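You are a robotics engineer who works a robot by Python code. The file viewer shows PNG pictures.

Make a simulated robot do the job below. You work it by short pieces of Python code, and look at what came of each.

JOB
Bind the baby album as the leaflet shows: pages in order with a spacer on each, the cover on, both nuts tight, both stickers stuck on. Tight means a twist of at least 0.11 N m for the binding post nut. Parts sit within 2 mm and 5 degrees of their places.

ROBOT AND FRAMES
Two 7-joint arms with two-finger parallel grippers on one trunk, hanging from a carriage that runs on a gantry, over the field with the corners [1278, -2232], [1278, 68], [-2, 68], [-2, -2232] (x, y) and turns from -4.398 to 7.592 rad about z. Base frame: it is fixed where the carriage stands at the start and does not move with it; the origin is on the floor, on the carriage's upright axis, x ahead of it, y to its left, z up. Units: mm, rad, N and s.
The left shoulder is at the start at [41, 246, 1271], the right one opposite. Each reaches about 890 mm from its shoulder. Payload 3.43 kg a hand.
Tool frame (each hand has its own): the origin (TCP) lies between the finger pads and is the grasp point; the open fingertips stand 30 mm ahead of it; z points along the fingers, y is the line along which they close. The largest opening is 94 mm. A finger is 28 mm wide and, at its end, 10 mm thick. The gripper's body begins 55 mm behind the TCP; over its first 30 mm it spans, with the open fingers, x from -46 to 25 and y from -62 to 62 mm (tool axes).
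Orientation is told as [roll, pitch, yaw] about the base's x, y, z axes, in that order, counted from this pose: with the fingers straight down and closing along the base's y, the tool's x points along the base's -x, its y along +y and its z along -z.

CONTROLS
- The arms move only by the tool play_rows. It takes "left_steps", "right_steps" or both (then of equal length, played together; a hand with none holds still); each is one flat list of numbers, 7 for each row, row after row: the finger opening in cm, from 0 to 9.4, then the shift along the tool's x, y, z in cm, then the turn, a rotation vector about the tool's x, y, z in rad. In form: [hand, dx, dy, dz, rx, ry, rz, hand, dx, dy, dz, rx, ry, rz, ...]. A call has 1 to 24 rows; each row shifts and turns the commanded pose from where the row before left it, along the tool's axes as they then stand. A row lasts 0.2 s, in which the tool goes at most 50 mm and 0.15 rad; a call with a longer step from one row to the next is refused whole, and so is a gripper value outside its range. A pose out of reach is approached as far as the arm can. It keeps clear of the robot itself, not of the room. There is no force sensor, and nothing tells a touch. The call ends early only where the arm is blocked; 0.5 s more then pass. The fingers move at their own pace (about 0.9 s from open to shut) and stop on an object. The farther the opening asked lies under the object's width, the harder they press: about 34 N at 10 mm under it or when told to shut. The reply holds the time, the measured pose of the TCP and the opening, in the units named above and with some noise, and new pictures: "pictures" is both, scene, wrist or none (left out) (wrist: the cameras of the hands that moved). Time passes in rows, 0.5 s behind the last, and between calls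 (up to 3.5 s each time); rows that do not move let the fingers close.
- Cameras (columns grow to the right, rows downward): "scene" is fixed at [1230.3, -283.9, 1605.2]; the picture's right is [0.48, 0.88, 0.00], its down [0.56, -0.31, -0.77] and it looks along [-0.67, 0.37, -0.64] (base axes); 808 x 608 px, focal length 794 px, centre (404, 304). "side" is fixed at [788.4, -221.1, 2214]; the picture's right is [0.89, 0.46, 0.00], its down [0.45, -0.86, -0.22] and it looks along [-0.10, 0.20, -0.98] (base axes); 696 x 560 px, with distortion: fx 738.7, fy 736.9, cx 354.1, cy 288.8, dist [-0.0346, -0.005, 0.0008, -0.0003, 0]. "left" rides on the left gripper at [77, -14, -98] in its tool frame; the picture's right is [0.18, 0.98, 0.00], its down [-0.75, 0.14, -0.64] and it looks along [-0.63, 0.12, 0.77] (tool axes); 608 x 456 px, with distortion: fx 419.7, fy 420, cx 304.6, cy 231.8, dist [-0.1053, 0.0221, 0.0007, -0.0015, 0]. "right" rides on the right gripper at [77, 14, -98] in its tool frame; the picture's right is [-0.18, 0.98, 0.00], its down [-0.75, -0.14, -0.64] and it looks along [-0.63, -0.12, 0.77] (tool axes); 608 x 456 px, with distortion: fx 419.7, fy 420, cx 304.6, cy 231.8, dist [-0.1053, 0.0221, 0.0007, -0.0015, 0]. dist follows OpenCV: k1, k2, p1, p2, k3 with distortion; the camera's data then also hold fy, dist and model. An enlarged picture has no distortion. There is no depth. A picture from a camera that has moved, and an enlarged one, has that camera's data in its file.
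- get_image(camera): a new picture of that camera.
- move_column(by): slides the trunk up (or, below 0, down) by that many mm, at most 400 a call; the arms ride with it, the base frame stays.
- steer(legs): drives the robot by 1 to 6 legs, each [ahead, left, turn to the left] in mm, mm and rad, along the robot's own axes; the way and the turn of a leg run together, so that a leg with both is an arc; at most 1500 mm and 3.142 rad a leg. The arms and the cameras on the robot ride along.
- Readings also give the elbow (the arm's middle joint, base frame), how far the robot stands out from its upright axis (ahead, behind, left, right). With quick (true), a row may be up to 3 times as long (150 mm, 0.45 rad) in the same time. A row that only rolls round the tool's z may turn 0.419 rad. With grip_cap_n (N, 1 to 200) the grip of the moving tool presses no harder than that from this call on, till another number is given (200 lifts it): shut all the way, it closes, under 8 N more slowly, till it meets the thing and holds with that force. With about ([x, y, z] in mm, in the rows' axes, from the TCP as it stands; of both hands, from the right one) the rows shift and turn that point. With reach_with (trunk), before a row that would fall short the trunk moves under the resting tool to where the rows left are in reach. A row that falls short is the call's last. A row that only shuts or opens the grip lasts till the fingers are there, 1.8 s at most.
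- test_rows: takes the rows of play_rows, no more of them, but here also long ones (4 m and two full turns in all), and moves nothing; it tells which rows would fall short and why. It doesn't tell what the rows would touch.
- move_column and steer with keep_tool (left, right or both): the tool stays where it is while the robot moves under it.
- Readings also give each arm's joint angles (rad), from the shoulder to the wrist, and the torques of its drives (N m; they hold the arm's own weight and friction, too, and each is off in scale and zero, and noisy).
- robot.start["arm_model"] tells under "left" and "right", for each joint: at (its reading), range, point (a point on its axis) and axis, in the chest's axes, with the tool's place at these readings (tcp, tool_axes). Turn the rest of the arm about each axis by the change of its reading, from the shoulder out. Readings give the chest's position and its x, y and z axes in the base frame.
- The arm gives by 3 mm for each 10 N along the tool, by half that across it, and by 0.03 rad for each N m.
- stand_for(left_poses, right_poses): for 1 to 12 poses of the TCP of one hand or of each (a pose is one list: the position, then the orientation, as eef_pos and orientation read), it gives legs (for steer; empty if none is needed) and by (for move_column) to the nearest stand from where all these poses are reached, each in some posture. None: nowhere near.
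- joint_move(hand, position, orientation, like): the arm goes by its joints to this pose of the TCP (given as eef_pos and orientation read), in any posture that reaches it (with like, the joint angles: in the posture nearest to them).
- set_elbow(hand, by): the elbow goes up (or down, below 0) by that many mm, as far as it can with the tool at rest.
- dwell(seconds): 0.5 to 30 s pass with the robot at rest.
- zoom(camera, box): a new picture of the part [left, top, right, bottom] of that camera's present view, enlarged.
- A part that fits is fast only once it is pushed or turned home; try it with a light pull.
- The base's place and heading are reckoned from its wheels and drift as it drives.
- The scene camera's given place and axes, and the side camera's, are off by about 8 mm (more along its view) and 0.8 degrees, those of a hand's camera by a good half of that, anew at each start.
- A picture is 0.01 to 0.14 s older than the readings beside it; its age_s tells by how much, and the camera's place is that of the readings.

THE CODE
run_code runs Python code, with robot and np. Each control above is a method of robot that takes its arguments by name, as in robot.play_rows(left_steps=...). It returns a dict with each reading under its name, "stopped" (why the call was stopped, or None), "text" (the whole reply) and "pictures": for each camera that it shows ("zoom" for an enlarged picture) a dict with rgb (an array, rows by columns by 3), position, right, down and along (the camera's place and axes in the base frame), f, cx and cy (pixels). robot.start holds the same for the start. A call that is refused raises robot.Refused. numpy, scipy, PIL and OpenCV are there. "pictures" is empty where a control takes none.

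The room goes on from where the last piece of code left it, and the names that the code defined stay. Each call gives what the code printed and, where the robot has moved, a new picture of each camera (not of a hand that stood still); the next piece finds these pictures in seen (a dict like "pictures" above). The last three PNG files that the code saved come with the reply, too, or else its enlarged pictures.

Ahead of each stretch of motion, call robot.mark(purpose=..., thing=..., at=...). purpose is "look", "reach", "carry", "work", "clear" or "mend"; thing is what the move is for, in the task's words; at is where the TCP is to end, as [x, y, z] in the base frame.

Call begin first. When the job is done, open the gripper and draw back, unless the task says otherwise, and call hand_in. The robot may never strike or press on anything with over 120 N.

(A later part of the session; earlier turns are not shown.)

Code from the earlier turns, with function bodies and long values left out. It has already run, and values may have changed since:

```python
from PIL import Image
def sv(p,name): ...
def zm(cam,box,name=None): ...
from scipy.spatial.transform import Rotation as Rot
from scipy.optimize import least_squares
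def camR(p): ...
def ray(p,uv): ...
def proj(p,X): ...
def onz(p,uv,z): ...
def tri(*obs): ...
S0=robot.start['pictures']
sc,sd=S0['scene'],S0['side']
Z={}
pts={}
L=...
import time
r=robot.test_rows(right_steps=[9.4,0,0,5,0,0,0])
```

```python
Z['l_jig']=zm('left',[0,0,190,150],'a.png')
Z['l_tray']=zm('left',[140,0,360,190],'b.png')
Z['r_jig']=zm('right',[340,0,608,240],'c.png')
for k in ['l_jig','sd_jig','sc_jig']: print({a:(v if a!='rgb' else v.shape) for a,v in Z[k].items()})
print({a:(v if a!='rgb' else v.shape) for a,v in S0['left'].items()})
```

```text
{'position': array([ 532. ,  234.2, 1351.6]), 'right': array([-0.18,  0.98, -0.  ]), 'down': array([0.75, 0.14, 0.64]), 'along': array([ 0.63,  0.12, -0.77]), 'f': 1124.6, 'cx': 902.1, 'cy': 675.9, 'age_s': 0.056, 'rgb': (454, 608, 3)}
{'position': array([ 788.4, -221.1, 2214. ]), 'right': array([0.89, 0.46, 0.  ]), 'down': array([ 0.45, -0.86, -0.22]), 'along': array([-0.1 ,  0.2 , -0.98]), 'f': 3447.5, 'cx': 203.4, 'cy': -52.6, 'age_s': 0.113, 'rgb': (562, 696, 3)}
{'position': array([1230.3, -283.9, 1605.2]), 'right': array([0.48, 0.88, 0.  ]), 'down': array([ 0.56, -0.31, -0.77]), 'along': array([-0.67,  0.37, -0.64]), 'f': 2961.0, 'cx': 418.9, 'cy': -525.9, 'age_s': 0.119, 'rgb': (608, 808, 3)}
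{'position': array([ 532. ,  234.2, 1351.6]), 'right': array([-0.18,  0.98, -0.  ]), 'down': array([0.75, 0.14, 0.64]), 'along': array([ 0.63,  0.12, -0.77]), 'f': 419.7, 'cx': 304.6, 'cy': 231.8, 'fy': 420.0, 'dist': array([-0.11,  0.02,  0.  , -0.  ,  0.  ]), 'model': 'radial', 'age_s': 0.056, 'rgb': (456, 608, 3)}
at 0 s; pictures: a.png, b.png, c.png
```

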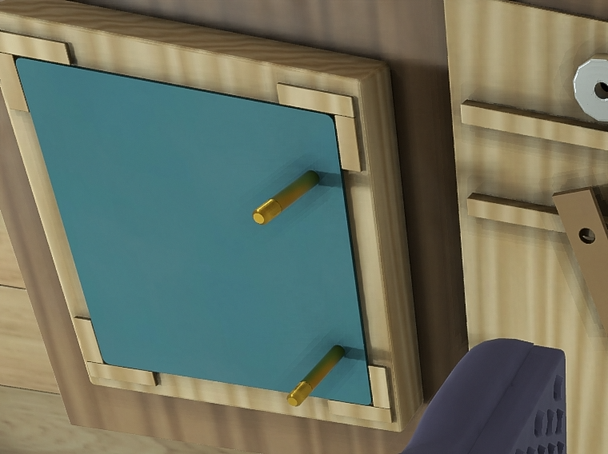

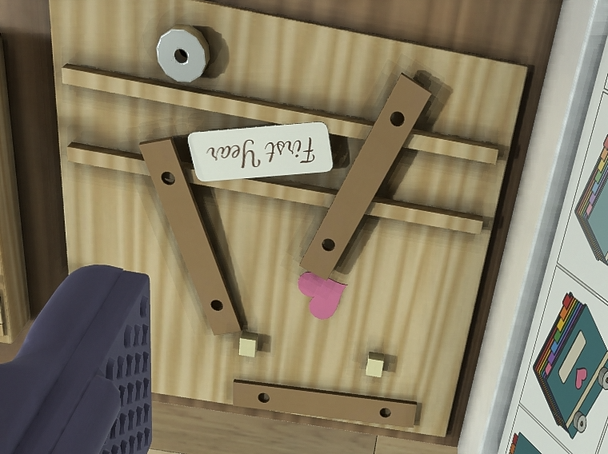

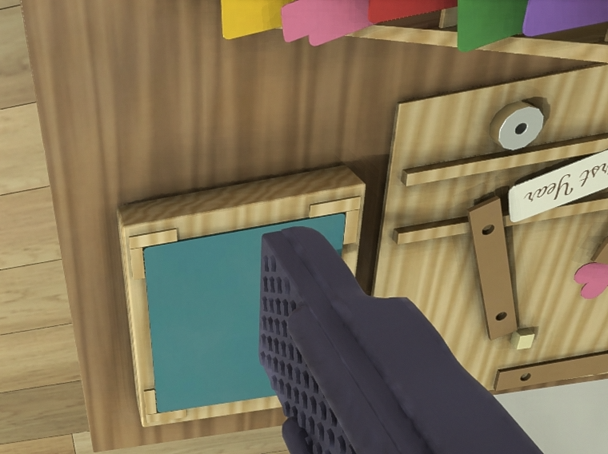

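```python
Z['sc_tray']=zm('scene',[415,375,705,595],'a.png')
Z['sd_tray']=zm('side',[345,175,535,350],'b.png')
Z['sc_ledge']=zm('scene',[330,0,808,360],'c.png')
```

```text
at 0 s; pictures: a.png, b.png, c.png
```

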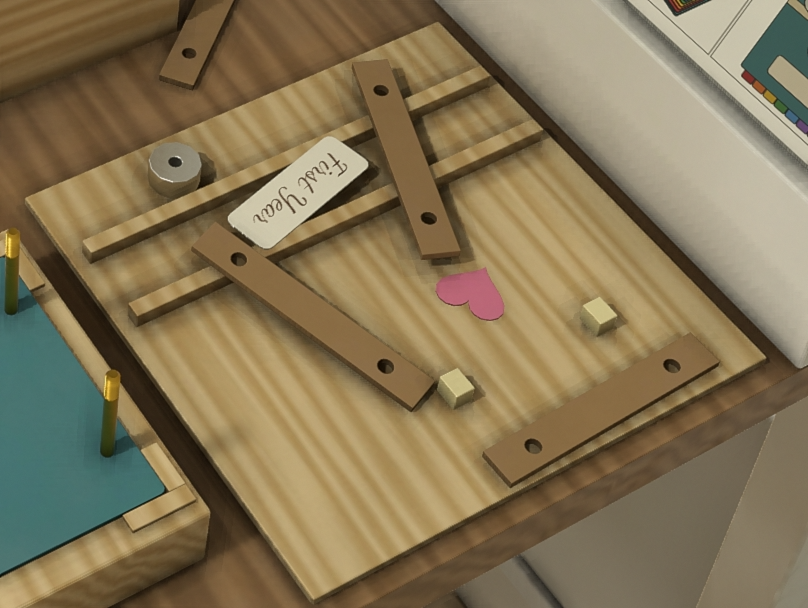

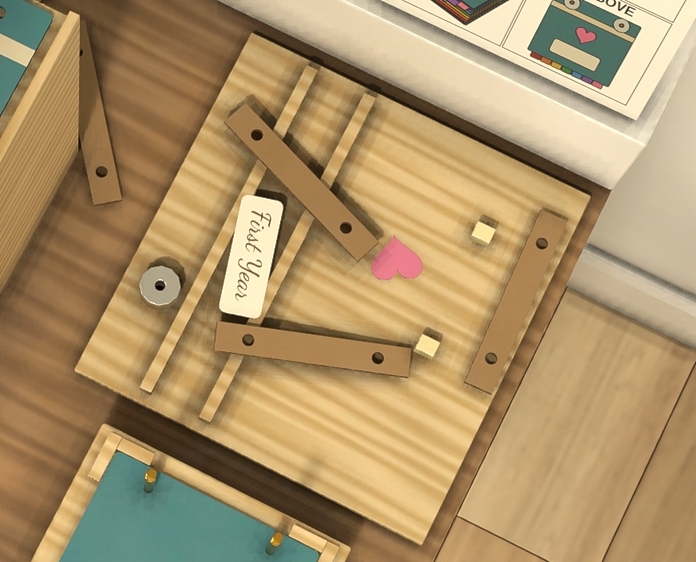

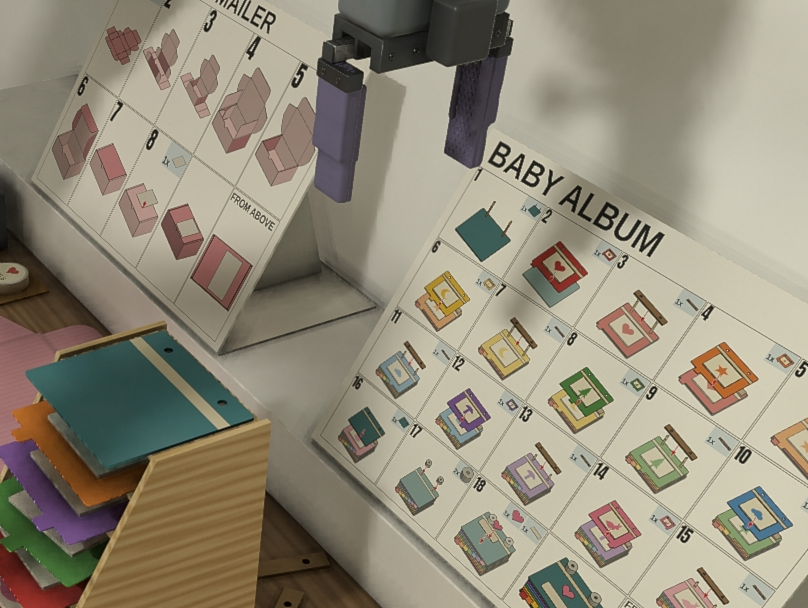

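```python
OBS=[] # (cam, picture, uv, name)
def ob(cam,p,**kw):
    q={k:v for k,v in p.items() if k!='rgb'}
    for n,uv in kw.items(): OBS.append((cam,q,np.array(uv,float),n))
for n,k,a,b in L:
    ob('scene',Z['sc_'+k],**{n:a}); ob('side',Z['sd_'+k],**{n:b})
ob('scene',Z['sc_tray'],nut1=(175.5,161.5),s1a=(238.5,259),s1b=(385.5,366.5),s2a=(381,90.5),s2b=(429,218),s3a=(533,446),s3b=(671.5,365.5),s4a=(189,53),trFL=(25,200),trFR=(314,599),trBR=(765,356),trBL=(437,21),hearttip=(486,268),cube1=(456,382),cube2=(599,310),ledgeFR=(806,366))
ob('side',Z['sd_tray'],nut1=(160,285),s1a=(248.5,339.5),s1b=(377.5,357.5),s2a=(257,135),s2b=(346,227.5),s3a=(491,358),s3b=(542,243.5),s4a=(101.5,171.5),trFL=(75,370),trFR=(423,544),trBR=(590,192),trBL=(253,32),hearttip=(394,236),cube1=(427,344),cube2=(484,231),ledgeFR=(611,189))
ob('left',Z['l_tray'],nut1=(181,56),s1a=(168,178),s1b=(217,305),s2a=(397,119),s2b=(328.5,245),s3a=(263.5,398),s3b=(385,412.5),trBL=(528,66),trBR=(446,437),hearttip=(347,286),cube1=(247,349),cube2=(374,367))
ob('left',Z['l_jig'],p1top=(258.5,218),p2top=(292,401),bFL=(15,58),bFR=(103,362),bBR=(371,404),s1a=(587,236))
ob('right',Z['r_jig'],nut1=(521,128),s1a=(488,230),s1b=(501,316.5),s3a=(525,377),trFL=(399,103),cube1=(525,341),bFL=(143,249),bFR=(157,412),yFR=(224,40),greenFR=(460,51),pinktabR=(285,42),puFR=(524,36))
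ob('scene',Z['sc_ledge'],lfBL=(311,442),covh2=(222.5,402),covh1=(168,350),mlBR=(220,353))
ob('side',Z['sd_up'],covh2=(472,176))
ob('side',sd,lfBL=(331,120),mlBR=(261,86))
COR={c:np.zeros(6) for c in ['scene','side','left','right']}  # rotvec (cam axes), shift (cam axes)
def fix(p,cam,cor=None):
    c=COR[cam] if cor is None else cor
    R=camR(p);U,_,Vt=np.linalg.svd(R);R=U@Vt
    q=dict(p);R2=Rot.from_rotvec(c[:3]).as_matrix().T@R
    q['position']=np.array(p['position'])+c[3:]@R
    q['right'],q['down'],q['along']=R2
    return q
def BA(OBS,extra=None,verbose=True):
    names=sorted({o[3] for o in OBS});X0={}
    for n in names:
        oo=[(fix(o[1],o[0]),o[2]) for o in OBS if o[3]==n]
        if len(oo)>1: X0[n]=tri(*oo)[0]
    names=list(X0);cams=list(COR);idx={n:i for i,n in enumerate(names)}
    O=[o for o in OBS if o[3] in idx]
    sig={'scene':(0.008,6),'side':(0.008,6),'left':(0.005,3),'right':(0.005,3)}
    def res(x):
        C={c:x[6*i:6*i+6] for i,c in enumerate(cams)};P=x[24:].reshape(-1,3);r=[];cache={}
        for c,p,uv,n in O:
            if id(p) not in cache: cache[id(p)]=fix(p,c,C[c])
            r.extend((proj(cache[id(p)],P[idx[n]])-uv)/1.2)
        for c in cams: r.extend(C[c][:3]/sig[c][0]);r.extend(C[c][3:]/sig[c][1])
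        if extra: r.extend(extra({n:P[idx[n]] for n in names}))
        return np.array(r)
    x0=np.r_[np.concatenate([COR[c] for c in cams]),np.concatenate([X0[n] for n in names])]
    s=least_squares(res,x0,loss='soft_l1',x_scale='jac',max_nfev=40)
    C={c:s.x[6*i:6*i+6] for i,c in enumerate(cams)};P={n:s.x[24+3*i:27+3*i] for i,n in enumerate(names)}
    rr=res(s.x)[:2*len(O)].reshape(-1,2)*1.2
    if verbose:
        print('rms',np.sqrt((rr**2).mean()),[(o[0],o[3],r.round(1)) for o,r in zip(O,rr) if np.abs(r).max()>2.5])
        for c in cams: print(c,np.degrees(C[c][:3]),C[c][3:])
    return C,P
def ex(P):
    r=[]
    for a,b in [('p1top','p2top'),('trFL','trFR'),('trFL','trBL'),('trFL','trBR'),('covh1','covFL'),('covh2','covFR'),('covh1','covh2')]: r.append((P[a][2]-P[b][2])/0.5)
    r.extend((P['p1top']-P['p1base'])[:2]/0.5)
    return r
C,P=BA(OBS,ex);COR.update(C)
for n in P: print(n,P[n])
```

```text
rms 0.5722392192204719 [('side', 'ledgeFR', array([ 4.8, -0.8]))]
scene [-0.23 -0.18 -0.48] [ -3.71  -9.   -11.69]
side [-0.25  0.06  0.18] [ 4.27 -0.67  1.54]
left [-0.04 -0.11  0.02] [-1.39 -0.23  3.66]
right [ 0.42  0.19 -0.11] [ 0.83 -1.56 -2.12]
bBR [832.47  19.92 837.06]
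bFL [ 699.55 -103.89  838.39]
bFR [ 832.51 -103.76  838.07]
bluetabL [523.21 -61.05 828.47]
bluetabR [537.21 -60.82 826.48]
covFL [ 444.61   52.9  1040.03]
covFR [ 576.73   52.56 1039.62]
covh1 [ 469.88  164.71 1040.09]
covh2 [ 550.15  164.89 1039.92]
cube1 [835.06 168.83 814.34]
cube2 [834.74 249.29 813.81]
grFL [458.63  -4.72 948.66]
greenFR [585.02  16.71 947.09]
hearttip [787.42 224.84 804.99]
jigBR [847.05  31.62 834.83]
jigFL [ 684.25 -115.47  833.61]
ledgeFR [896.55 315.88 803.95]
lfBL [462.99 321.25 889.56]
mlBR [309.49 318.96 896.64]
nut1 [673.93 126.78 816.88]
nut2top [558.56 -58.2  812.29]
orFL [ 445.81   39.2  1007.67]
orFR [ 574.47   39.58 1007.26]
p1base [725.68   7.87 837.17]
p1top [725.69   8.06 891.05]
p2base [805.96   8.28 837.12]
p2top [805.67   8.31 890.93]
pinkFL [459.92 -44.11 886.57]
pinktabL [569.05 -37.73 887.81]
pinktabR [583.25 -35.35 887.29]
puFL [445.84  23.06 978.29]
puFR [574.62  23.2  977.75]
rackLtopF [ 431.11   86.45 1040.62]
rackRbot [588.15 -25.08 800.01]
rackRtopF [ 587.83   87.23 1039.92]
redFR [574.64  -8.46 917.14]
redtabL [453.2  -20.8  919.14]
s1a [737.1  120.64 818.02]
s1b [811.92 148.71 810.37]
s2a [683.82 239.92 817.54]
s2b [758.84 211.81 817.54]
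s3a [873.46 180.85 808.39]
s3b [870.26 261.13 808.14]
s4a [607.36 178.46 803.69]
trBL [649.19 303.75 803.64]
trBR [883.91 305.13 803.54]
trFL [650.71  58.24 803.57]
trFR [885.61  59.39 803.67]
yFR [583.5  -57.64 857.37]
yphotoFR [560.93 -37.48 862.99]
at 0 s; pictures: none, as the robot has not moved
```

```python
AM=robot.start['arm_model']
R0=np.diag([-1.,1,-1])
def ori2R(o): return Rot.from_euler('xyz',o).as_matrix()@R0
def R2ori(R): return Rot.from_matrix(R@R0.T).as_euler('xyz')
def rodr(a,t):
    K=np.array([[0,-a[2],a[1]],[a[2],0,-a[0]],[-a[1],a[0],0]]);return np.eye(3)+np.sin(t)*K+(1-np.cos(t))*K@K
_M={}
for h in ['left','right']:
    m=AM[h];ax=np.array(m['axis']);ax/=np.linalg.norm(ax,axis=1)[:,None]
    _M[h]=(np.array(m['at']),np.array(m['point']),ax,np.array(m['tcp']),np.array(m['tool_axes']).T,np.array(m['range']))
def FK(h,q,stand):
    at,pt,ax,tcp,TA,rg=_M[h]
    R=rodr([0,0,1],stand[2]);t=np.array([stand[0],stand[1],stand[3]],float);Ps=[];As=[]
    for i in range(7):
        Ps.append(R@pt[i]+t);As.append(R@ax[i])
        Ri=rodr(ax[i],q[i]-at[i]);t=t+R@(pt[i]-Ri@pt[i]);R=R@Ri
    return R@tcp+t,R@TA,np.array(Ps),np.array(As)
def IK(h,p,Rt,stand,q0,it=60,null=None):
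    rg=_M[h][5];q=np.array(q0,float);mid=rg.mean(1);half=(rg[:,1]-rg[:,0])/2
    for k in range(it):
        x,R,Ps,As=FK(h,q,stand)
        e=np.r_[(p-x)/300,Rot.from_matrix(Rt@R.T).as_rotvec()]
        J=np.r_[np.cross(As,x-Ps).T/300,As.T]
        Ji=J.T@np.linalg.inv(J@J.T+1e-3*np.eye(6))
        dq=Ji@e
        if null and k<it-12:
            u=(q-mid)/half;g=-null*u**5/half
            dq=dq+(np.eye(7)-Ji@J)@g
        n=np.abs(dq).max()
        if n>0.35: dq*=0.35/n
        q=np.clip(q+dq,rg[:,0],rg[:,1])
        if not null and np.linalg.norm(e)<1e-4: break
    x,R,Ps,As=FK(h,q,stand)
    err=np.linalg.norm(p-x)+300*np.linalg.norm(Rot.from_matrix(Rt@R.T).as_rotvec())
    return q,err,np.minimum(q-rg[:,0],rg[:,1]-q).min(),Ps
def Rdown(yaw): return ori2R([0,0,yaw])
def Rside(cam,tilt=0,yaw=0):
    # fingers along +y, closing vertically; cam=+1: tool x (camera side) toward +x
    z=np.array([0,1.,0]);x=np.array([cam,0,0.]);y=np.cross(z,x)
    return rodr([0,0,1],yaw)@rodr([1,0,0],-tilt)@np.c_[x,y,z]
st0=(0.7,-0.6,0.001,1271.3)
for h in ['left','right']:
    x,R,Ps,As=FK(h,robot.start[h+'_joint angles'],st0);print(x,R2ori(R));print(Ps)
    print(np.linalg.norm(np.diff(Ps,axis=0),axis=1))
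rng=np.random.default_rng(0)
def allIK(h,p,R,stand,n=16):
    rg=_M[h][5];out=[]
    for i in range(n):
        q0=rng.uniform(rg[:,0],rg[:,1]) if i else _M[h][0]
        q,e,m,Ps=IK(h,np.array(p,float),R,stand,q0,null=0.5)
        if e<1 and not any(np.abs(q-o[0]).max()<0.3 for o in out): out.append((q,m,Ps))
    return sorted(out,key=lambda o:-o[1])
t=time.time()
for stand in [(300,-150,0,1271),(650,-450,np.pi/2,1271)]:
  for h in ['left','right']:
    for nm,p,R in [('jig page +',(766,-120,850),Rside(1)),('jig page -',(766,-120,850),Rside(-1)),('jig down',(766,8,870),Rdown(0)),('behind',(500,250,832),Rdown(np.pi/2))]:
        o=allIK(h,p,R,stand,10)
        print(stand,h,nm)
        for q,m,Ps in o[:3]: print('    ',q,round(m,2),Ps[3].round(),Ps[4].round())
print(time.time()-t)
```

```text
[ 609.61  249.32 1254.13] [0. 0. 0.]
[[  40.53  172.64 1271.3 ]
 [  40.45  245.64 1271.3 ]
 [ 115.58  262.08 1337.76]
 [ 309.86  282.41 1475.83]
 [ 579.15  190.37 1485.62]
 [ 609.7   249.16 1444.13]
 [ 609.74  249.2  1389.13]]
[ 73.   101.64 239.21 284.76  78.17  55.  ]
[ 567.73 -162.75 1173.18] [ 0. -0.  0.]
[[  40.87 -173.76 1271.3 ]
 [  40.95 -246.76 1271.3 ]
 [ 121.86 -279.82 1323.3 ]
 [ 325.78 -330.5  1437.53]
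 [ 533.84 -136.34 1428.59]
 [ 567.62 -162.82 1363.18]
 [ 567.68 -162.87 1308.18]]
[ 73.   101.71 239.16 284.72  78.23  55.  ]
(300, -150, 0, 1271) left jig page +
(300, -150, 0, 1271) left jig page -
(300, -150, 0, 1271) left jig down
     [ 1.53  0.53 -1.94  1.7  -1.18 -0.08  2.73] 0.27 [ 646.  242. 1247.] [ 772.   11. 1138.]
(300, -150, 0, 1271) left behind
     [-0.91  1.3   0.3   2.29 -1.18 -0.53 -2.69] 0.22 [ 294.  425. 1197.] [ 517.  286. 1089.]
     [ 1.6  -0.08  2.36  2.31  0.91 -0.47 -2.06] 0.2 [ 680.   92. 1260.] [ 531.  267. 1092.]
     [-0.56  0.04  0.33  2.32  0.77 -1.87  0.56] 0.14 [185. 121. 969.] [460. 187. 999.]
(300, -150, 0, 1271) right jig page +
     [ 0.88  0.49 -1.78  1.24  0.27  0.81 -0.59] 0.79 [ 578. -528. 1067.] [ 719. -364.  882.]
(300, -150, 0, 1271) right jig page -
     [ 0.63  0.46 -1.19  1.21 -0.49  0.79  2.02] 0.86 [ 536. -520. 1022.] [ 742. -365.  900.]
(300, -150, 0, 1271) right jig down
(300, -150, 0, 1271) right behind
(650, -450, 1.5707963267948966, 1271) left jig page +
     [-0.33 -0.26 -1.02  1.33  1.02  0.46  1.51] 0.14 [ 518. -500.  963.] [ 764. -380.  885.]
(650, -450, 1.5707963267948966, 1271) left jig page -
     [-0.32 -0.26 -1.04  1.32  1.04  0.45 -1.62] 0.14 [ 517. -497.  962.] [ 764. -380.  884.]
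(650, -450, 1.5707963267948966, 1271) left jig down
     [ 1.51 -0.26 -1.99  1.1  -1.19  0.12  1.4 ] 0.15 [ 517.  -91. 1239.] [ 768.   -2. 1138.]
     [ 0.46 -0.31 -0.78  1.29  0.43 -1.85 -1.17] 0.09 [ 528. -250.  997.] [ 737.  -61. 1038.]
(650, -450, 1.5707963267948966, 1271) left behind
(650, -450, 1.5707963267948966, 1271) right jig page +
     [-0.48  0.32 -0.84  1.87  0.91  0.28 -1.48] 0.56 [ 979. -544.  969.] [ 764. -385.  872.]
(650, -450, 1.5707963267948966, 1271) right jig page -
     [-0.49  0.31 -0.83  1.87  0.9   0.28  1.66] 0.57 [ 978. -546.  970.] [ 764. -385.  872.]
(650, -450, 1.5707963267948966, 1271) right jig down
     [ 1.61  0.39 -2.06  1.7  -1.09 -0.02 -1.85] 0.37 [1001.  -86. 1269.] [ 767.   10. 1138.]
     [ 0.25  0.07 -0.49  1.78  0.44 -2.    1.63] 0.01 [ 906. -301.  949.] [ 770.  -63. 1027.]
(650, -450, 1.5707963267948966, 1271) right behind
2.678868055343628
at 0 s; pictures: none, as the robot has not moved
```

```python
from PIL import ImageDraw
scF=fix(sc,'scene');sdF=fix(sd,'side')
print('leaflet TL/TR..')
def onplane(p,uv,n,d):
    o,v=ray(p,uv);n=np.array(n,float);return o+v*(d-n@o)/(n@v)
print(onplane(fix(Z['sc_ledge'],'scene'),(497,128),(1,0,0),463))
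print(tri((scF,(725,447)),(sdF,(528,212))))
print('TR',onplane(sdF,(606,80),(1,0,0),890))
print('wall',onplane(sdF,(612,66),(1,0,0),890), 'floor/wall',onz(sdF,(600,310),0),onz(sdF,(690,360),0))
print('ledge top',onplane(scF,(715,470),(0,1,0),316))
for uv in [(90,145),(165,300),(300,585)]: print('table sc',onz(scF,uv,800))
for uv in [(420,447),(300,385),(0,235)]: print('table sd',onz(sdF,uv,800))
for uv in [(0,437),(240,561),(573,561),(696,304)]: print('table sdjig',onz(fix(Z['sd_jig'],'side'),uv,800))
for uv in [(560,79),(582,101),(543,117),(576,186),(601,375),(591,416),(626,410)]: print('spacer',onz(fix(Z['sd_up'],'side'),uv,804))
for uv in [(560,173),(574,180),(245,20)]: print('rack top back',onz(fix(Z['sd_up'],'side'),uv,1040))
print('trunk',onplane(scF,(255,57),(1,0,0),100),onplane(scF,(292,30),(1,0,0),100))
print('counter',onz(scF,(113,247),900),onz(scF,(45,88),900),onz(scF,(167,478),0))
def box(x,y,z):
    c=np.array([[a,b,d] for a in x for b in y for d in z],float)
    return [(c[i],c[j]) for i in range(8) for j in range(i) if bin(i^j).count('1')==1]
def draw(p,segs,name,pts=(),col=(255,255,0)):
    im=Image.fromarray(np.asarray(p['rgb']).astype(np.uint8));d=ImageDraw.Draw(im)
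    for a,b in segs:
        u=proj(p,[a,b])-0.5;d.line([tuple(u[0]),tuple(u[1])],fill=col)
    for X in pts:
        u=proj(p,X)-0.5;d.line([(u[0]-4,u[1]),(u[0]+4,u[1])],fill=(255,0,0));d.line([(u[0],u[1]-4),(u[0],u[1]+4)],fill=(255,0,0))
    im.save(name)
def gseg(pos,R,gap):
    s=box((-25,25),(-50,50),(-105,-55))+box((-14,14),(gap/2,gap/2+10),(0,30))+box((-14,14),(-gap/2-10,-gap/2),(0,30))+box((-14,14),(gap/2,gap/2+15),(-55,0))+box((-14,14),(-gap/2-15,-gap/2),(-55,0))
    return [(pos+R@a,pos+R@b) for a,b in s]
pr=np.array(robot.start['right_eef_pos']);Rr=ori2R(robot.start['right_orientation'])
pl=np.array(robot.start['left_eef_pos']);Rl=ori2R(robot.start['left_orientation'])
draw(fix(Z['sc_rg'],'scene'),gseg(pr,Rr,94),'a.png')
draw(fix(Z['sd_lg'],'side'),gseg(pl,Rl,94),'b.png',[pl+Rl@[77,-14,-98]])
draw(fix(zm('scene',[500,0,650,125]),'scene'),gseg(pl,Rl,94),'c.png')
```

```text
leaflet TL/TR..
[ 463.    474.42 1155.83]
(array([881.45, 326.38, 895.71]), [3.6, 3.6])
TR [ 890.    538.89 1056.49]
wall [ 890.    577.35 1043.7 ] floor/wall [1265.74  506.08    0.  ] [1571.5  490.3    0. ]
ledge top [890.23 316.   869.69]
table sc [-384.63 -156.38  800.  ]
table sc [ 188.86 -156.81  800.  ]
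table sc [ 755.45 -160.12  800.  ]
table sd [ 897.32 -152.52  800.  ]
table sd [ 642.86 -153.56  800.  ]
table sd [ -34.63 -167.12  800.  ]
table sdjig [ 668.2 -158.4  800. ]
table sdjig [ 777.68 -157.73  800.  ]
table sdjig [897.1  -95.93 800.  ]
table sdjig [896.32  20.67 800.  ]
spacer [517.1  308.91 804.  ]
spacer [532.55 303.43 804.  ]
spacer [518.91 286.6  804.  ]
spacer [550.87 261.29 804.  ]
spacer [607.73 178.35 804.  ]
spacer [613.04 157.16 804.  ]
spacer [627.07 167.92 804.  ]
rack top back [ 582.57  183.01 1040.  ]
rack top back [ 589.25  182.94 1040.  ]
rack top back [ 431.37  182.66 1040.  ]
trunk [ 100.     68.86 1127.19] [ 100.    132.12 1157.42]
counter [ 153.42 -208.34  900.  ] [-475.29 -203.99  900.  ] [-138.61 -214.32    0.  ]
at 0 s; pictures: a.png, b.png, c.png
```

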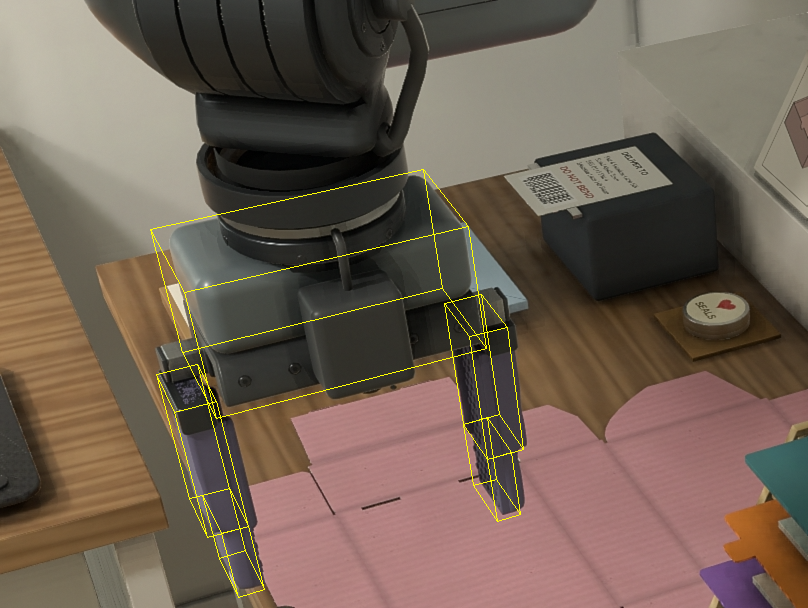

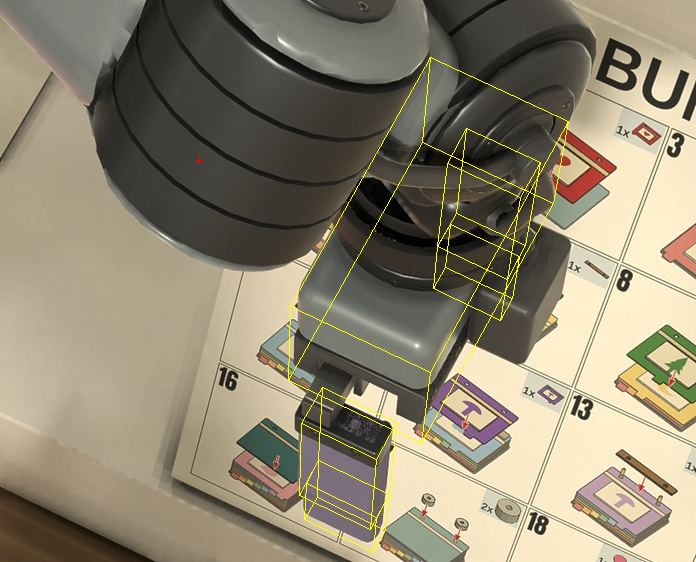

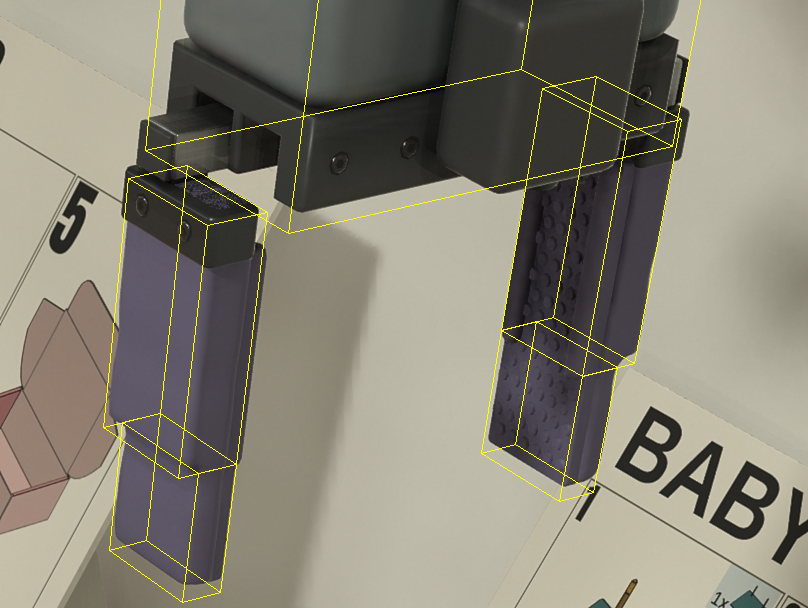

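```python
OB=[((-400,-158,760),(897,316,800)),((431,-25,800),(589,183,920)),((431,35,920),(589,183,980)),((431,60,980),(589,183,1042)),((-400,316,760),(897,520,892)),((-500,500,0),(1500,700,2500)),((684,-116,800),(848,32,840)),((-700,-1200,0),(150,-200,900))]
def dobs(X):
    X=np.atleast_2d(X);d=np.full(len(X),1e9)
    for lo,hi in OB:
        lo=np.array(lo);hi=np.array(hi);o=np.maximum(np.maximum(lo-X,X-hi),0);dd=np.linalg.norm(o,axis=1)
        ins=np.minimum(X-lo,hi-X).min(1);dd=np.where(ins>0,-ins,dd);d=np.minimum(d,dd)
    # leaning leaflets
    n=np.array([0,-np.sin(np.radians(60)),np.cos(np.radians(60))]);s=(X-np.array([0,320,892]))@n
    t=(X-np.array([0,320,892]))@np.array([0,0.5,0.866]);dd=np.sqrt(np.maximum(s,0)**2+np.maximum(np.maximum(-t,t-310),0)**2+np.maximum(X[:,0]-895,0)**2)
    return np.minimum(d,dd)
def armclear(h,q,stand):
    x,R,Ps,As=FK(h,q,stand);c=[]
    tt=np.linspace(0,1,8)[:,None]
    c.append((dobs(Ps[1]+tt*(Ps[3]-Ps[1]))-62).min())
    c.append((dobs(Ps[3]+tt*(Ps[4]-Ps[3]))-50).min())
    c.append((dobs(Ps[4]+np.array([[-22],[0],[22]])*As[4])-48).min())
    c.append((dobs(Ps[5]+np.array([[-15],[0],[15]])*As[5])-45).min())
    return min(c)
RP=[((520,-60,838),Rside(-1,0.28)),((520,-75,857),Rside(-1,0.05)),((515,35,1040),Rside(-1)),((520,-200,845),Rside(-1)),((515,-100,1040),Rside(-1)),((766,-120,850),Rside(-1,0.09)),((766,-120,920),Rside(-1)),((530,-60,887),Rside(-1,0,0.2))]
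LP=[((766,8,870),Rdown(-np.pi)),((766,8,950),Rdown(-np.pi)),((872,221,834),Rdown(-np.pi/2)),((872,221,920),Rdown(-np.pi/2)),((585,215,832),Rdown(-4.1)),((510,250,832),Rdown(-1.85)),((510,250,1100),Rdown(-1.85)),((450,250,832),Rdown(-np.pi)),((558,-58,835),Rdown(-np.pi/2)),((766,-65,912),Rdown(-np.pi))]
def evalstand(stand,hs=('right','left'),verbose=False):
    out=[]
    for h,PP,q in [('right',RP,[0.63,0.46,-1.19,1.21,-0.49,0.79,2.02]),('left',LP,[1.53,0.53,-1.94,1.7,-1.18,-0.08,-0.4])]:
        if h not in hs: continue
        ms=[]
        for p,R in PP:
            qq,e,m,Ps=IK(h,np.array(p,float),R,stand,q,it=40,null=0.5);c=armclear(h,qq,stand)
            ms.append((-e/100 if e>1 else m,c))
            if verbose: print(h,p,qq,round(e,1),round(m,2),round(c),Ps[3].round())
        ms=np.array(ms);out+=[ms[:,0].min(),ms[:,1].min()]
    return np.array(out)
t=time.time();res=[]
for hd in [0,0.3,0.6,0.9,1.2]:
  for x in [250,350,450,550,650]:
    for y in [-100,-200,-300,-400]:
      for z in [1200,1270,1340]:
        s=(x,y,hd,z);res.append((s,evalstand(s)))
res.sort(key=lambda r:-min(r[1][0],r[1][2]))
for r in res[:25]: print(r)
print(time.time()-t)
```

```text
((550, -300, 0.6, 1340), array([  0.37,  75.63,   0.22, -14.44]))
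((350, -300, 0, 1340), array([  0.39,  78.18,   0.2 , -13.98]))
((450, -400, 0.3, 1340), array([  0.18,  77.45,   0.29, -15.2 ]))
((450, -300, 0.3, 1340), array([  0.34,  77.01,   0.17, -13.02]))
((650, -200, 1.2, 1340), array([  0.24,  75.35,   0.14, -14.81]))
((650, -300, 0.6, 1340), array([  0.22,  74.51,   0.13, -17.36]))
((550, -300, 0.3, 1340), array([  0.38,  75.44,   0.12, -14.38]))
((450, -400, 0, 1340), array([  0.1 ,  77.09,   0.11, -13.44]))
((250, -200, 0, 1270), array([  0.27,  76.44,   0.1 , -19.49]))
((550, -400, 0.3, 1340), array([  0.09,  75.94,   0.18, -16.57]))
((450, -400, 0.3, 1270), array([  0.16,  77.88,   0.09, -14.84]))
((350, -400, 0, 1340), array([  0.1 ,  78.09,   0.09, -13.03]))
((650, -300, 1.2, 1270), array([  0.11,  74.34,   0.09, -16.09]))
((350, -300, 0, 1270), array([  0.29,  77.63,   0.09, -14.55]))
((550, -300, 0.9, 1340), array([  0.38,  75.94,   0.09, -14.53]))
((350, -400, 0, 1270), array([  0.09,  77.64,   0.14, -13.1 ]))
((550, -200, 0.9, 1340), array([  0.41,  75.64,   0.09, -13.02]))
((650, -300, 1.2, 1340), array([  0.14,  75.67,   0.06, -17.24]))
((450, -300, 0.3, 1270), array([  0.17,  77.47,   0.04, -13.18]))
((550, -300, 0.9, 1270), array([  0.3 ,  75.11,   0.03, -13.07]))
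((250, -300, 0, 1200), array([  0.33,  75.82,   0.03, -15.8 ]))
((550, -200, 0.9, 1270), array([  0.23,  74.62,   0.03, -15.24]))
((650, -200, 1.2, 1270), array([  0.23,  73.96,   0.01, -13.03]))
((250, -200, 0, 1340), array([  0.43,  77.24,   0.01, -18.14]))
((650, -400, 0.3, 1340), array([  0.  ,  74.48,   0.08, -17.71]))
50.8043737411499
at 0 s; pictures: none, as the robot has not moved
```

```python
for s in [(350,-300,0,1340),(400,-300,0,1370),(400,-280,0.15,1370),(450,-320,0.25,1370),(350,-250,0,1380)]:
    print(s,evalstand(s,verbose=True))
```

```text
221, 920) [ 1.43  0.95 -1.89  1.06 -1.15  0.13  0.15] 0.0 0.32 148 [ 608.  204. 1298.]
left (585, 215, 832) [ 0.82  1.57 -1.7   1.86 -0.71 -0.23 -2.34] 0.0 0.65 -14 [ 411.  285. 1315.]
left (510, 250, 832) [ 0.65  1.71 -1.73  1.89 -0.5  -0.18 -0.21] 0.0 0.62 21 [ 377.  286. 1349.]
left (510, 250, 1100) [ 0.75  2.32 -1.16  2.32 -1.03  0.22 -0.11] 0.0 0.2 197 [ 257.  214. 1502.]
left (450, 250, 832) [ 0.56  1.78 -1.83  1.95 -0.32 -0.19 -1.56] 0.0 0.56 22 [ 362.  284. 1369.]
left (558, -58, 835) [ 0.86  1.02 -1.77  2.22 -1.06 -0.77  1.03] 0.0 0.3 26 [ 539.  219. 1203.]
left (766, -65, 912) [ 1.48  0.78 -1.99  1.87 -1.13 -0.2  -0.51] 0.0 0.34 167 [ 650.  163. 1303.]
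(350, -300, 0, 1340) [  0.39  78.18   0.2  -13.98]
right (520, -60, 838) [ 0.04  0.16 -1.36  1.41 -0.22  0.04  1.57] 0.0 0.56 79 [ 459. -570. 1031.]
right (520, -75, 857) [ 0.03  0.19 -1.34  1.36 -0.24  0.34  1.55] 0.0 0.59 81 [ 456. -579. 1032.]
right (515, 35, 1040) [ 0.07 -0.   -1.41  1.66 -0.17 -0.1   1.66] 0.0 0.4 131 [ 469. -514. 1033.]
right (520, -200, 845) [-0.01  0.47 -1.29  1.5  -0.29  0.54  1.54] 0.0 0.87 191 [ 446. -673. 1054.]
right (515, -100, 1040) [-0.01  0.38 -1.3   2.02 -0.25 -0.06  1.67] 0.0 0.49 228 [ 444. -644. 1044.]
right (766, -120, 850) [ 0.47  0.1  -1.24  0.95 -0.45  0.59  1.78] 0.0 0.5 119 [ 602. -551. 1071.]
right (766, -120, 920) [ 0.43  0.19 -1.15  1.22 -0.47  0.51  1.84] 0.0 0.59 146 [ 592. -583. 1068.]
right (530, -60, 887) [ 0.18  0.14 -1.37  1.34 -0.43  0.39  1.62] 0.0 0.55 77 [ 505. -564. 1037.]
left (766, 8, 870) [ 1.13  1.   -1.78  1.85 -1.05 -0.38 -0.81] 0.0 0.42 127 [ 625.  216. 1275.]
left (766, 8, 950) [ 1.42  1.06 -1.92  2.03 -1.16 -0.27 -0.65] 0.0 0.3 153 [ 626.  228. 1332.]
left (872, 221, 834) [ 1.07  0.94 -1.68  1.   -0.98  0.02  0.08] 0.0 0.49 106 [ 635.  202. 1259.]
left (872, 221, 920) [ 1.3   1.09 -1.78  1.25 -1.1   0.02  0.18] 0.0 0.36 147 [ 617.  232. 1315.]
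left (585, 215, 832) [ 0.65  1.58 -1.72  1.87 -0.52 -0.25 -2.39] 0.0 0.61 -13 [ 454.  285. 1344.]
left (510, 250, 832) [ 0.46  1.68 -1.75  1.86 -0.28 -0.19 -0.25] 0.0 0.65 21 [ 433.  286. 1372.]
left (510, 250, 1100) [ 0.84  2.39 -1.4   2.35 -0.96  0.12 -0.23] 0.0 0.16 190 [ 275.  201. 1524.]
left (450, 250, 832) [ 0.34  1.7  -1.83  1.89 -0.08 -0.19 -1.59] 0.0 0.63 22 [ 427.  286. 1382.]
left (558, -58, 835) [ 0.59  1.06 -1.67  2.2  -0.88 -0.91  0.82] 0.0 0.31 15 [ 543.  227. 1208.]
left (766, -65, 912) [ 1.34  0.84 -1.94  1.97 -1.12 -0.34 -0.49] 0.0 0.35 167 [ 680.  178. 1302.]
(400, -300, 0, 1370) [  0.4   77.32   0.16 -13.24]
right (520, -60, 838) [-0.02  0.26 -1.31  1.5  -0.12  0.05  1.58] 0.0 0.66 79 [ 487. -573. 1035.]
right (520, -75, 857) [-0.04  0.28 -1.28  1.45 -0.14  0.35  1.56] 0.0 0.68 81 [ 483. -582. 1036.]
right (515, 35, 1040) [ 0.04  0.1  -1.35  1.77 -0.07 -0.11  1.64] 0.0 0.5 131 [ 497. -517. 1030.]
right (520, -200, 845) [-0.1   0.56 -1.24  1.56 -0.16  0.58  1.56] 0.0 0.96 191 [ 479. -673. 1067.]
right (515, -100, 1040) [-0.08  0.49 -1.26  2.1  -0.12 -0.03  1.64] 0.0 0.41 228 [ 480. -650. 1057.]
right (766, -120, 850) [ 0.35  0.29 -1.11  1.15 -0.41  0.54  1.79] 0.0 0.69 119 [ 613. -567. 1062.]
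right (766, -120, 920) [ 0.31  0.36 -1.03  1.39 -0.42  0.48  1.85] 0.0 0.76 146 [ 604. -594. 1064.]
right (530, -60, 887) [ 0.11  0.27 -1.3   1.46 -0.34  0.38  1.63] 0.0 0.67 77 [ 529. -570. 1038.]
left (766, 8, 870) [ 1.23  0.75 -1.87  1.74 -1.08 -0.33 -0.78] 0.0 0.39 127 [ 619.  213. 1271.]
left (766, 8, 950) [ 1.51  0.78 -2.    1.93 -1.13 -0.2  -0.61] 0.0 0.33 154 [ 627.  224. 1340.]
left (872, 221, 834) [ 1.14  0.67 -1.73  0.83 -1.03  0.03  0.04] 0.0 0.44 106 [ 628.  193. 1247.]
left (872, 221, 920) [ 1.37  0.81 -1.86  1.13 -1.12  0.06  0.2 ] 0.0 0.35 147 [ 614.  229. 1310.]
left (585, 215, 832) [ 0.82  1.41 -1.73  1.85 -0.71 -0.32 -2.38] 0.0 0.62 -13 [ 411.  304. 1309.]
left (510, 250, 832) [ 0.6   1.57 -1.66  1.88 -0.53 -0.27 -0.27] 0.0 0.64 22 [ 368.  307. 1341.]
left (510, 250, 1100) [ 0.67  2.18 -1.1   2.38 -1.01  0.1  -0.08] 0.0 0.13 188 [ 264.  245. 1514.]
left (450, 250, 832) [ 0.5   1.64 -1.74  1.93 -0.35 -0.27 -1.64] 0.0 0.59 21 [ 350.  305. 1362.]
left (558, -58, 835) [ 0.79  0.85 -1.8   2.14 -1.06 -0.86  0.96] 0.0 0.38 18 [ 535.  227. 1191.]
left (766, -65, 912) [ 1.41  0.57 -2.    1.84 -1.1  -0.27 -0.48] 0.0 0.36 167 [ 670.  170. 1308.]
(400, -280, 0.15, 1370) [  0.41  77.4    0.13 -13.33]
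right (520, -60, 838) [-0.09  0.16 -1.34  1.43  0.04  0.03  1.53] 0.0 0.56 79 [ 533. -576. 1031.]
right (520, -75, 857) [-0.11  0.18 -1.32  1.39  0.    0.34  1.51] 0.0 0.59 80 [ 530. -587. 1033.]
right (515, 35, 1040) [-0.01 -0.01 -1.41  1.68  0.09 -0.11  1.54] 0.0 0.39 132 [ 541. -516. 1031.]
right (520, -200, 845) [-0.19  0.47 -1.28  1.53 -0.01  0.54  1.51] 0.0 0.87 191 [ 530. -683. 1058.]
right (515, -100, 1040) [-0.16  0.37 -1.35  2.04  0.05 -0.07  1.49] 0.0 0.48 228 [ 529. -652. 1047.]
right (766, -120, 850) [ 0.22  0.3  -1.08  1.28 -0.29  0.43  1.77] 0.0 0.7 120 [ 653. -598. 1050.]
right (766, -120, 920) [ 0.19  0.37 -1.03  1.5  -0.29  0.38  1.82] 0.0 0.77 146 [ 648. -623. 1053.]
right (530, -60, 887) [ 0.03  0.19 -1.32  1.42 -0.21  0.33  1.58] 0.0 0.59 77 [ 574. -577. 1032.]
left (766, 8, 870) [ 1.21  0.8  -1.86  1.79 -1.07 -0.36 -0.88] 0.0 0.39 127 [ 604.  202. 1270.]
left (766, 8, 950) [ 1.49  0.83 -2.    1.99 -1.14 -0.24 -0.71] 0.0 0.32 153 [ 610.  214. 1338.]
left (872, 221, 834) [ 1.14  0.67 -1.74  0.83 -1.03  0.03 -0.05] 0.0 0.44 106 [ 632.  172. 1247.]
left (872, 221, 920) [ 1.37  0.8  -1.86  1.13 -1.12  0.06  0.11] 0.0 0.35 148 [ 615.  207. 1310.]
left (585, 215, 832) [ 0.85  1.42 -1.74  1.79 -0.71 -0.27 -2.53] 0.0 0.48 -13 [ 401.  263. 1313.]
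left (510, 250, 832) [ 0.63  1.57 -1.67  1.79 -0.55 -0.19 -0.41] 0.0 0.72 20 [ 360.  261. 1342.]
left (510, 250, 1100) [ 0.64  2.17 -1.09  2.28 -1.01  0.14 -0.25] 0.0 0.24 191 [ 269.  193. 1512.]
left (450, 250, 832) [ 0.55  1.65 -1.74  1.83 -0.38 -0.17 -1.77] 0.0 0.68 19 [ 341.  257. 1363.]
left (558, -58, 835) [ 0.65  0.99 -1.71  2.18 -0.96 -0.9   0.67] 0.0 0.33 12 [ 482.  218. 1200.]
left (766, -65, 912) [ 1.39  0.62 -2.    1.93 -1.11 -0.32 -0.56] 0.0 0.36 167 [ 660.  168. 1305.]
(450, -320, 0.25, 1370) [  0.39  76.85   0.24 -13.03]
right (520, -60, 838) [ 0.1   0.26 -1.3   1.44 -0.3   0.11  1.63] 0.0 0.66 78 [ 433. -554. 1047.]
right (520, -75, 857) [ 0.09  0.28 -1.29  1.38 -0.31  0.42  1.6 ] 0.0 0.68 81 [ 429. -562. 1048.]
right (515, 35, 1040) [ 0.13  0.12 -1.32  1.74 -0.25 -0.04  1.74] 0.0 0.53 130 [ 442. -508. 1044.]
right (520, -200, 845) [ 0.06  0.54 -1.25  1.46 -0.35  0.65  1.59] 0.0 0.94 191 [ 419. -646. 1076.]
right (515, -100, 1040) [ 0.05  0.5  -1.2   2.05 -0.32  0.06  1.79] 0.0 0.47 226 [ 417. -634. 1070.]
right (766, -120, 850) [ 0.57  0.11 -1.27  0.79 -0.5   0.76  1.79] 0.0 0.51 119 [ 580. -505. 1098.]
right (766, -120, 920) [ 0.52  0.23 -1.14  1.09 -0.53  0.66  1.85] 0.0 0.63 146 [ 567. -546. 1094.]
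right (530, -60, 887) [ 0.25  0.24 -1.33  1.35 -0.48  0.48  1.66] 0.0 0.64 78 [ 479. -546. 1055.]
left (766, 8, 870) [ 1.19  0.79 -1.83  1.67 -1.06 -0.32 -0.74] 0.0 0.41 128 [ 628.  216. 1276.]
left (766, 8, 950) [ 1.46  0.84 -1.97  1.87 -1.13 -0.21 -0.57] 0.0 0.33 154 [ 635.  229. 1341.]
left (872, 221, 834) [ 1.1   0.74 -1.71  0.79 -1.    0.06  0.1 ] 0.0 0.46 105 [ 630.  201. 1253.]
left (872, 221, 920) [ 1.32  0.89 -1.82  1.11 -1.1   0.05  0.24] 0.0 0.36 147 [ 617.  241. 1314.]
left (585, 215, 832) [ 0.74  1.43 -1.71  1.86 -0.64 -0.33 -2.26] 0.0 0.66 -15 [ 439.  327. 1320.]
left (510, 250, 832) [ 0.51  1.57 -1.67  1.9  -0.43 -0.3  -0.14] 0.0 0.61 20 [ 402.  335. 1352.]
left (510, 250, 1100) [ 0.75  2.23 -1.23  2.44 -0.99  0.05  0.03] 0.0 0.07 156 [ 272.  282. 1522.]
left (450, 250, 832) [ 0.4   1.63 -1.74  1.95 -0.23 -0.32 -1.51] 0.0 0.56 21 [ 389.  336. 1367.]
left (558, -58, 835) [ 0.79  0.82 -1.78  2.07 -1.04 -0.82  1.08] 0.0 0.42 23 [ 565.  224. 1198.]
left (766, -65, 912) [ 1.37  0.62 -1.96  1.76 -1.1  -0.26 -0.46] 0.0 0.37 167 [ 673.  171. 1310.]
(350, -250, 0, 1380) [  0.47  77.73   0.07 -15.07]
at 0 s; pictures: none, as the robot has not moved
```

```python
def zat(cam,X,k=6,name=None,base=None):
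    b=base if base is not None else {'scene':sc,'side':sd}[cam]
    u=proj(fix(b,cam),X);H,W=b['rgb'].shape[:2];w,h=W/k/2,H/k/2
    u=[min(max(u[0],w),W-w),min(max(u[1],h),H-h)]
    return zm(cam,[int(round(u[0]-w)),int(round(u[1]-h)),int(round(u[0]+w)),int(round(u[1]+h))],name)
REF={}
for nm,X in [('posts',(766,8,870)),('rackU',(510,60,1000)),('rackM',(510,-10,917)),('rackL',(530,-50,840)),('behind',(570,230,804)),('tray1',(720,170,815)),('tray2',(830,210,810))]:
    for cam in ['scene','side']: REF[nm,cam]=zat(cam,X)
REF['above','scene']=zm('scene',[650,345,785,446]);REF['above','side']=zm('side',[455,135,571,228]);REF['above','left']=zm('left',[300,165,401,241])
LOG=[]
def upd(r,show=True):
    global ST
    ST=r;LOG.append({k:v for k,v in r.items() if k!='pictures'})
    if show:
        print('t',r['time'],'stopped',r['stopped'],'base',r['robot x, y, heading'],'chest',r['chest position'])
        for h in ['left','right']: print(' ',h,r[h+'_eef_pos'],r[h+'_orientation'],r[h+'_finger_gap'],r[h+'_joint angles'])
    return r
robot.mark(purpose='reach',thing='red page',at=[505,-60,917])
r=upd(robot.steer(legs=[[400,-300,0]]));print(r['text'])
r=upd(robot.move_column(by=100))
```

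```text
t 3.0 stopped None base [402.5, -300.6, -0.007] chest [403.3, -297.5, 1271.3]
  left [1013.4, -52.9, 1253.9] [0.001, 0.001, -0.003] 93.9 [2.295, 0.162, -2.512, 0.948, -1.461, 1.012, 2.053]
  right [969.2, -463.0, 1173.2] [0.0, 0.001, -0.006] 94.0 [2.142, 0.332, -2.037, 1.33, -1.461, 0.581, 2.473]
time: 3.0
left_eef_pos: [1013.4, -52.9, 1253.9]
left_orientation: [0.001, 0.001, -0.003]
left_finger_gap: 93.9
left_joint angles: [2.295, 0.162, -2.512, 0.948, -1.461, 1.012, 2.053]
left_joint torques: [21.44, -1.3, 1.04, -7.04, 0.08, 0.12, 0.06]
left_elbow: [716.8, -15.5, 1474.0]
right_eef_pos: [969.2, -463.0, 1173.2]
right_orientation: [0.0, 0.001, -0.006]
right_finger_gap: 94.0
right_joint angles: [2.142, 0.332, -2.037, 1.33, -1.461, 0.581, 2.473]
right_joint torques: [19.63, 0.39, 5.6, -6.85, 0.02, -0.05, 0.24]
right_elbow: [725.4, -629.5, 1438.6]
trunk travel left (down, up): [-504.0, 277.0]
robot x, y, heading: [402.5, -300.6, -0.007]
stands out: [661.0, 94.0, 363.0, 413.0]
chest position: [403.3, -297.5, 1271.3]
chest axes: [[1.0, -0.0045, -0.0004], [0.0045, 1.0, 0.0004], [0.0004, -0.0004, 1.0]]
t 4.8 stopped None base [402.8, -300.8, -0.007] chest [403.4, -298.6, 1370.6]
  left [1013.7, -51.2, 1354.4] [0.001, 0.001, -0.005] 93.9 [2.295, 0.162, -2.512, 0.946, -1.463, 1.011, 2.051]
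  right [968.5, -463.8, 1272.9] [0.0, 0.0, -0.006] 94.0 [2.143, 0.332, -2.04, 1.333, -1.456, 0.583, 2.477]
at 5 s; pictures: scene, right, left, side, 055_zoom.png, 056_zoom.png, 057_zoom.png
```

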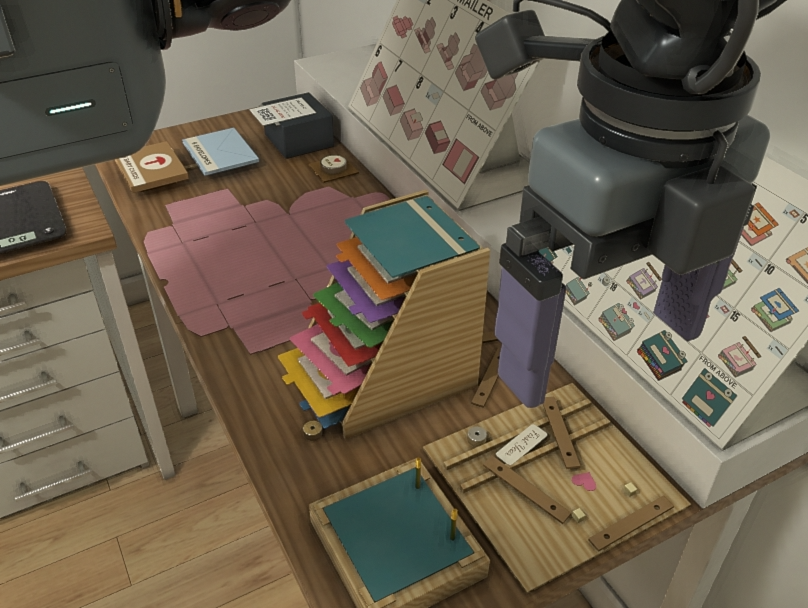

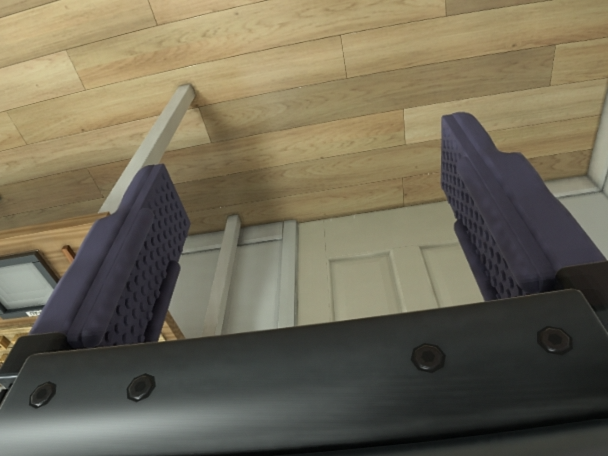

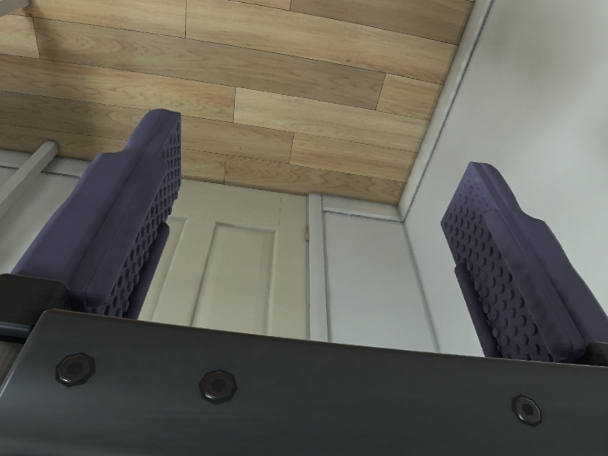

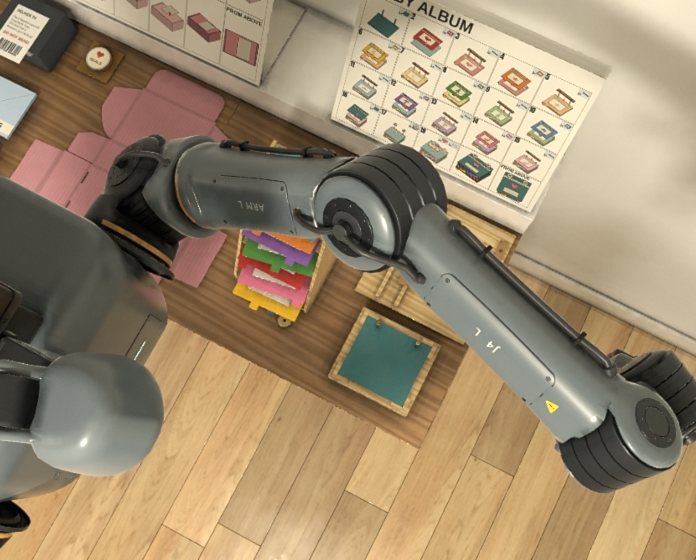

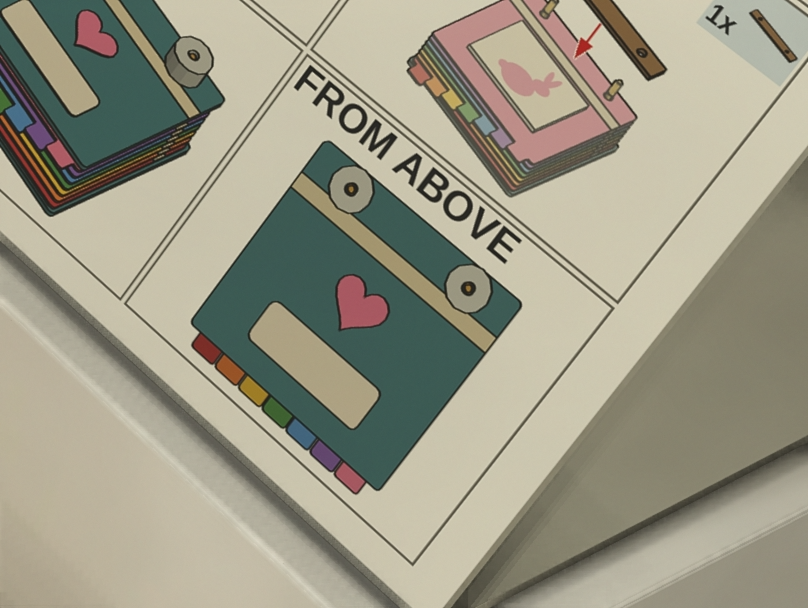

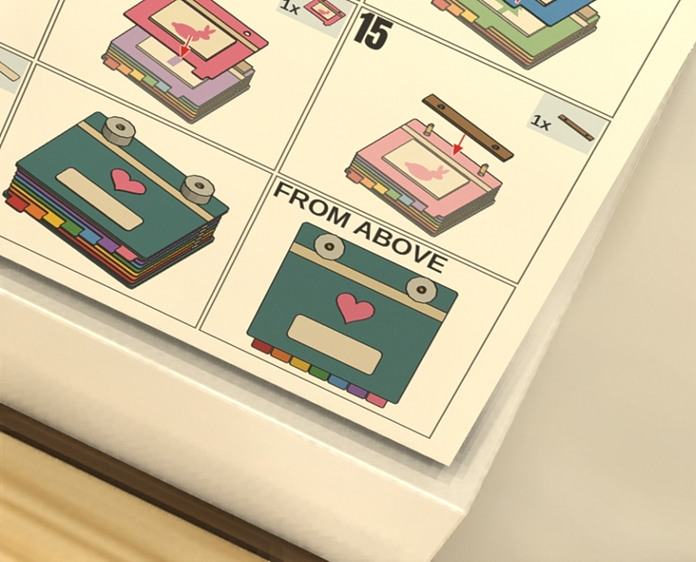

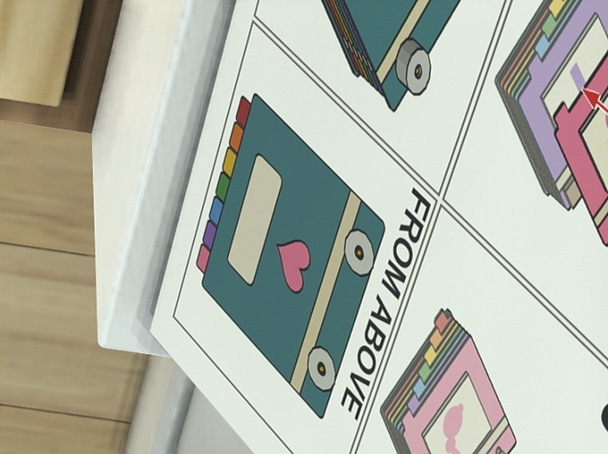

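```python
rs=[robot.get_image(camera='scene') for i in range(6)]
print(rs[0].keys())
for r in rs: print(r.get('time'),r.get('left_eef_pos'),r.get('left_orientation'),r.get('right_eef_pos'),r.get('right_orientation'),r.get('chest position'))
rs=[robot.get_image(camera='left')['pictures']['left'] for i in range(4)]
for p in rs: print(p['position'],np.round(p['along'],4).tolist())
pl=np.array(ST['left_eef_pos']);Rl=ori2R(ST['left_orientation'])
draw(fix(zm('scene',[440,0,808,420]),'scene'),gseg(pl,Rl,94),'a.png',[pl+Rl@[77,-14,-98]])
```

```text
dict_keys(['stopped', 'text', 'taken', 'pictures'])
None None None None None None
None None None None None None
None None None None None None
None None None None None None
None None None None None None
None None None None None None
[ 937.   -67.1 1451.4] [0.6312, 0.1148, -0.7671]
[ 937.   -67.1 1451.4] [0.6312, 0.1148, -0.7671]
[ 937.   -67.1 1451.4] [0.6312, 0.1148, -0.7671]
[ 937.   -67.1 1451.4] [0.6312, 0.1148, -0.7671]
at 5 s; pictures: a.png
```

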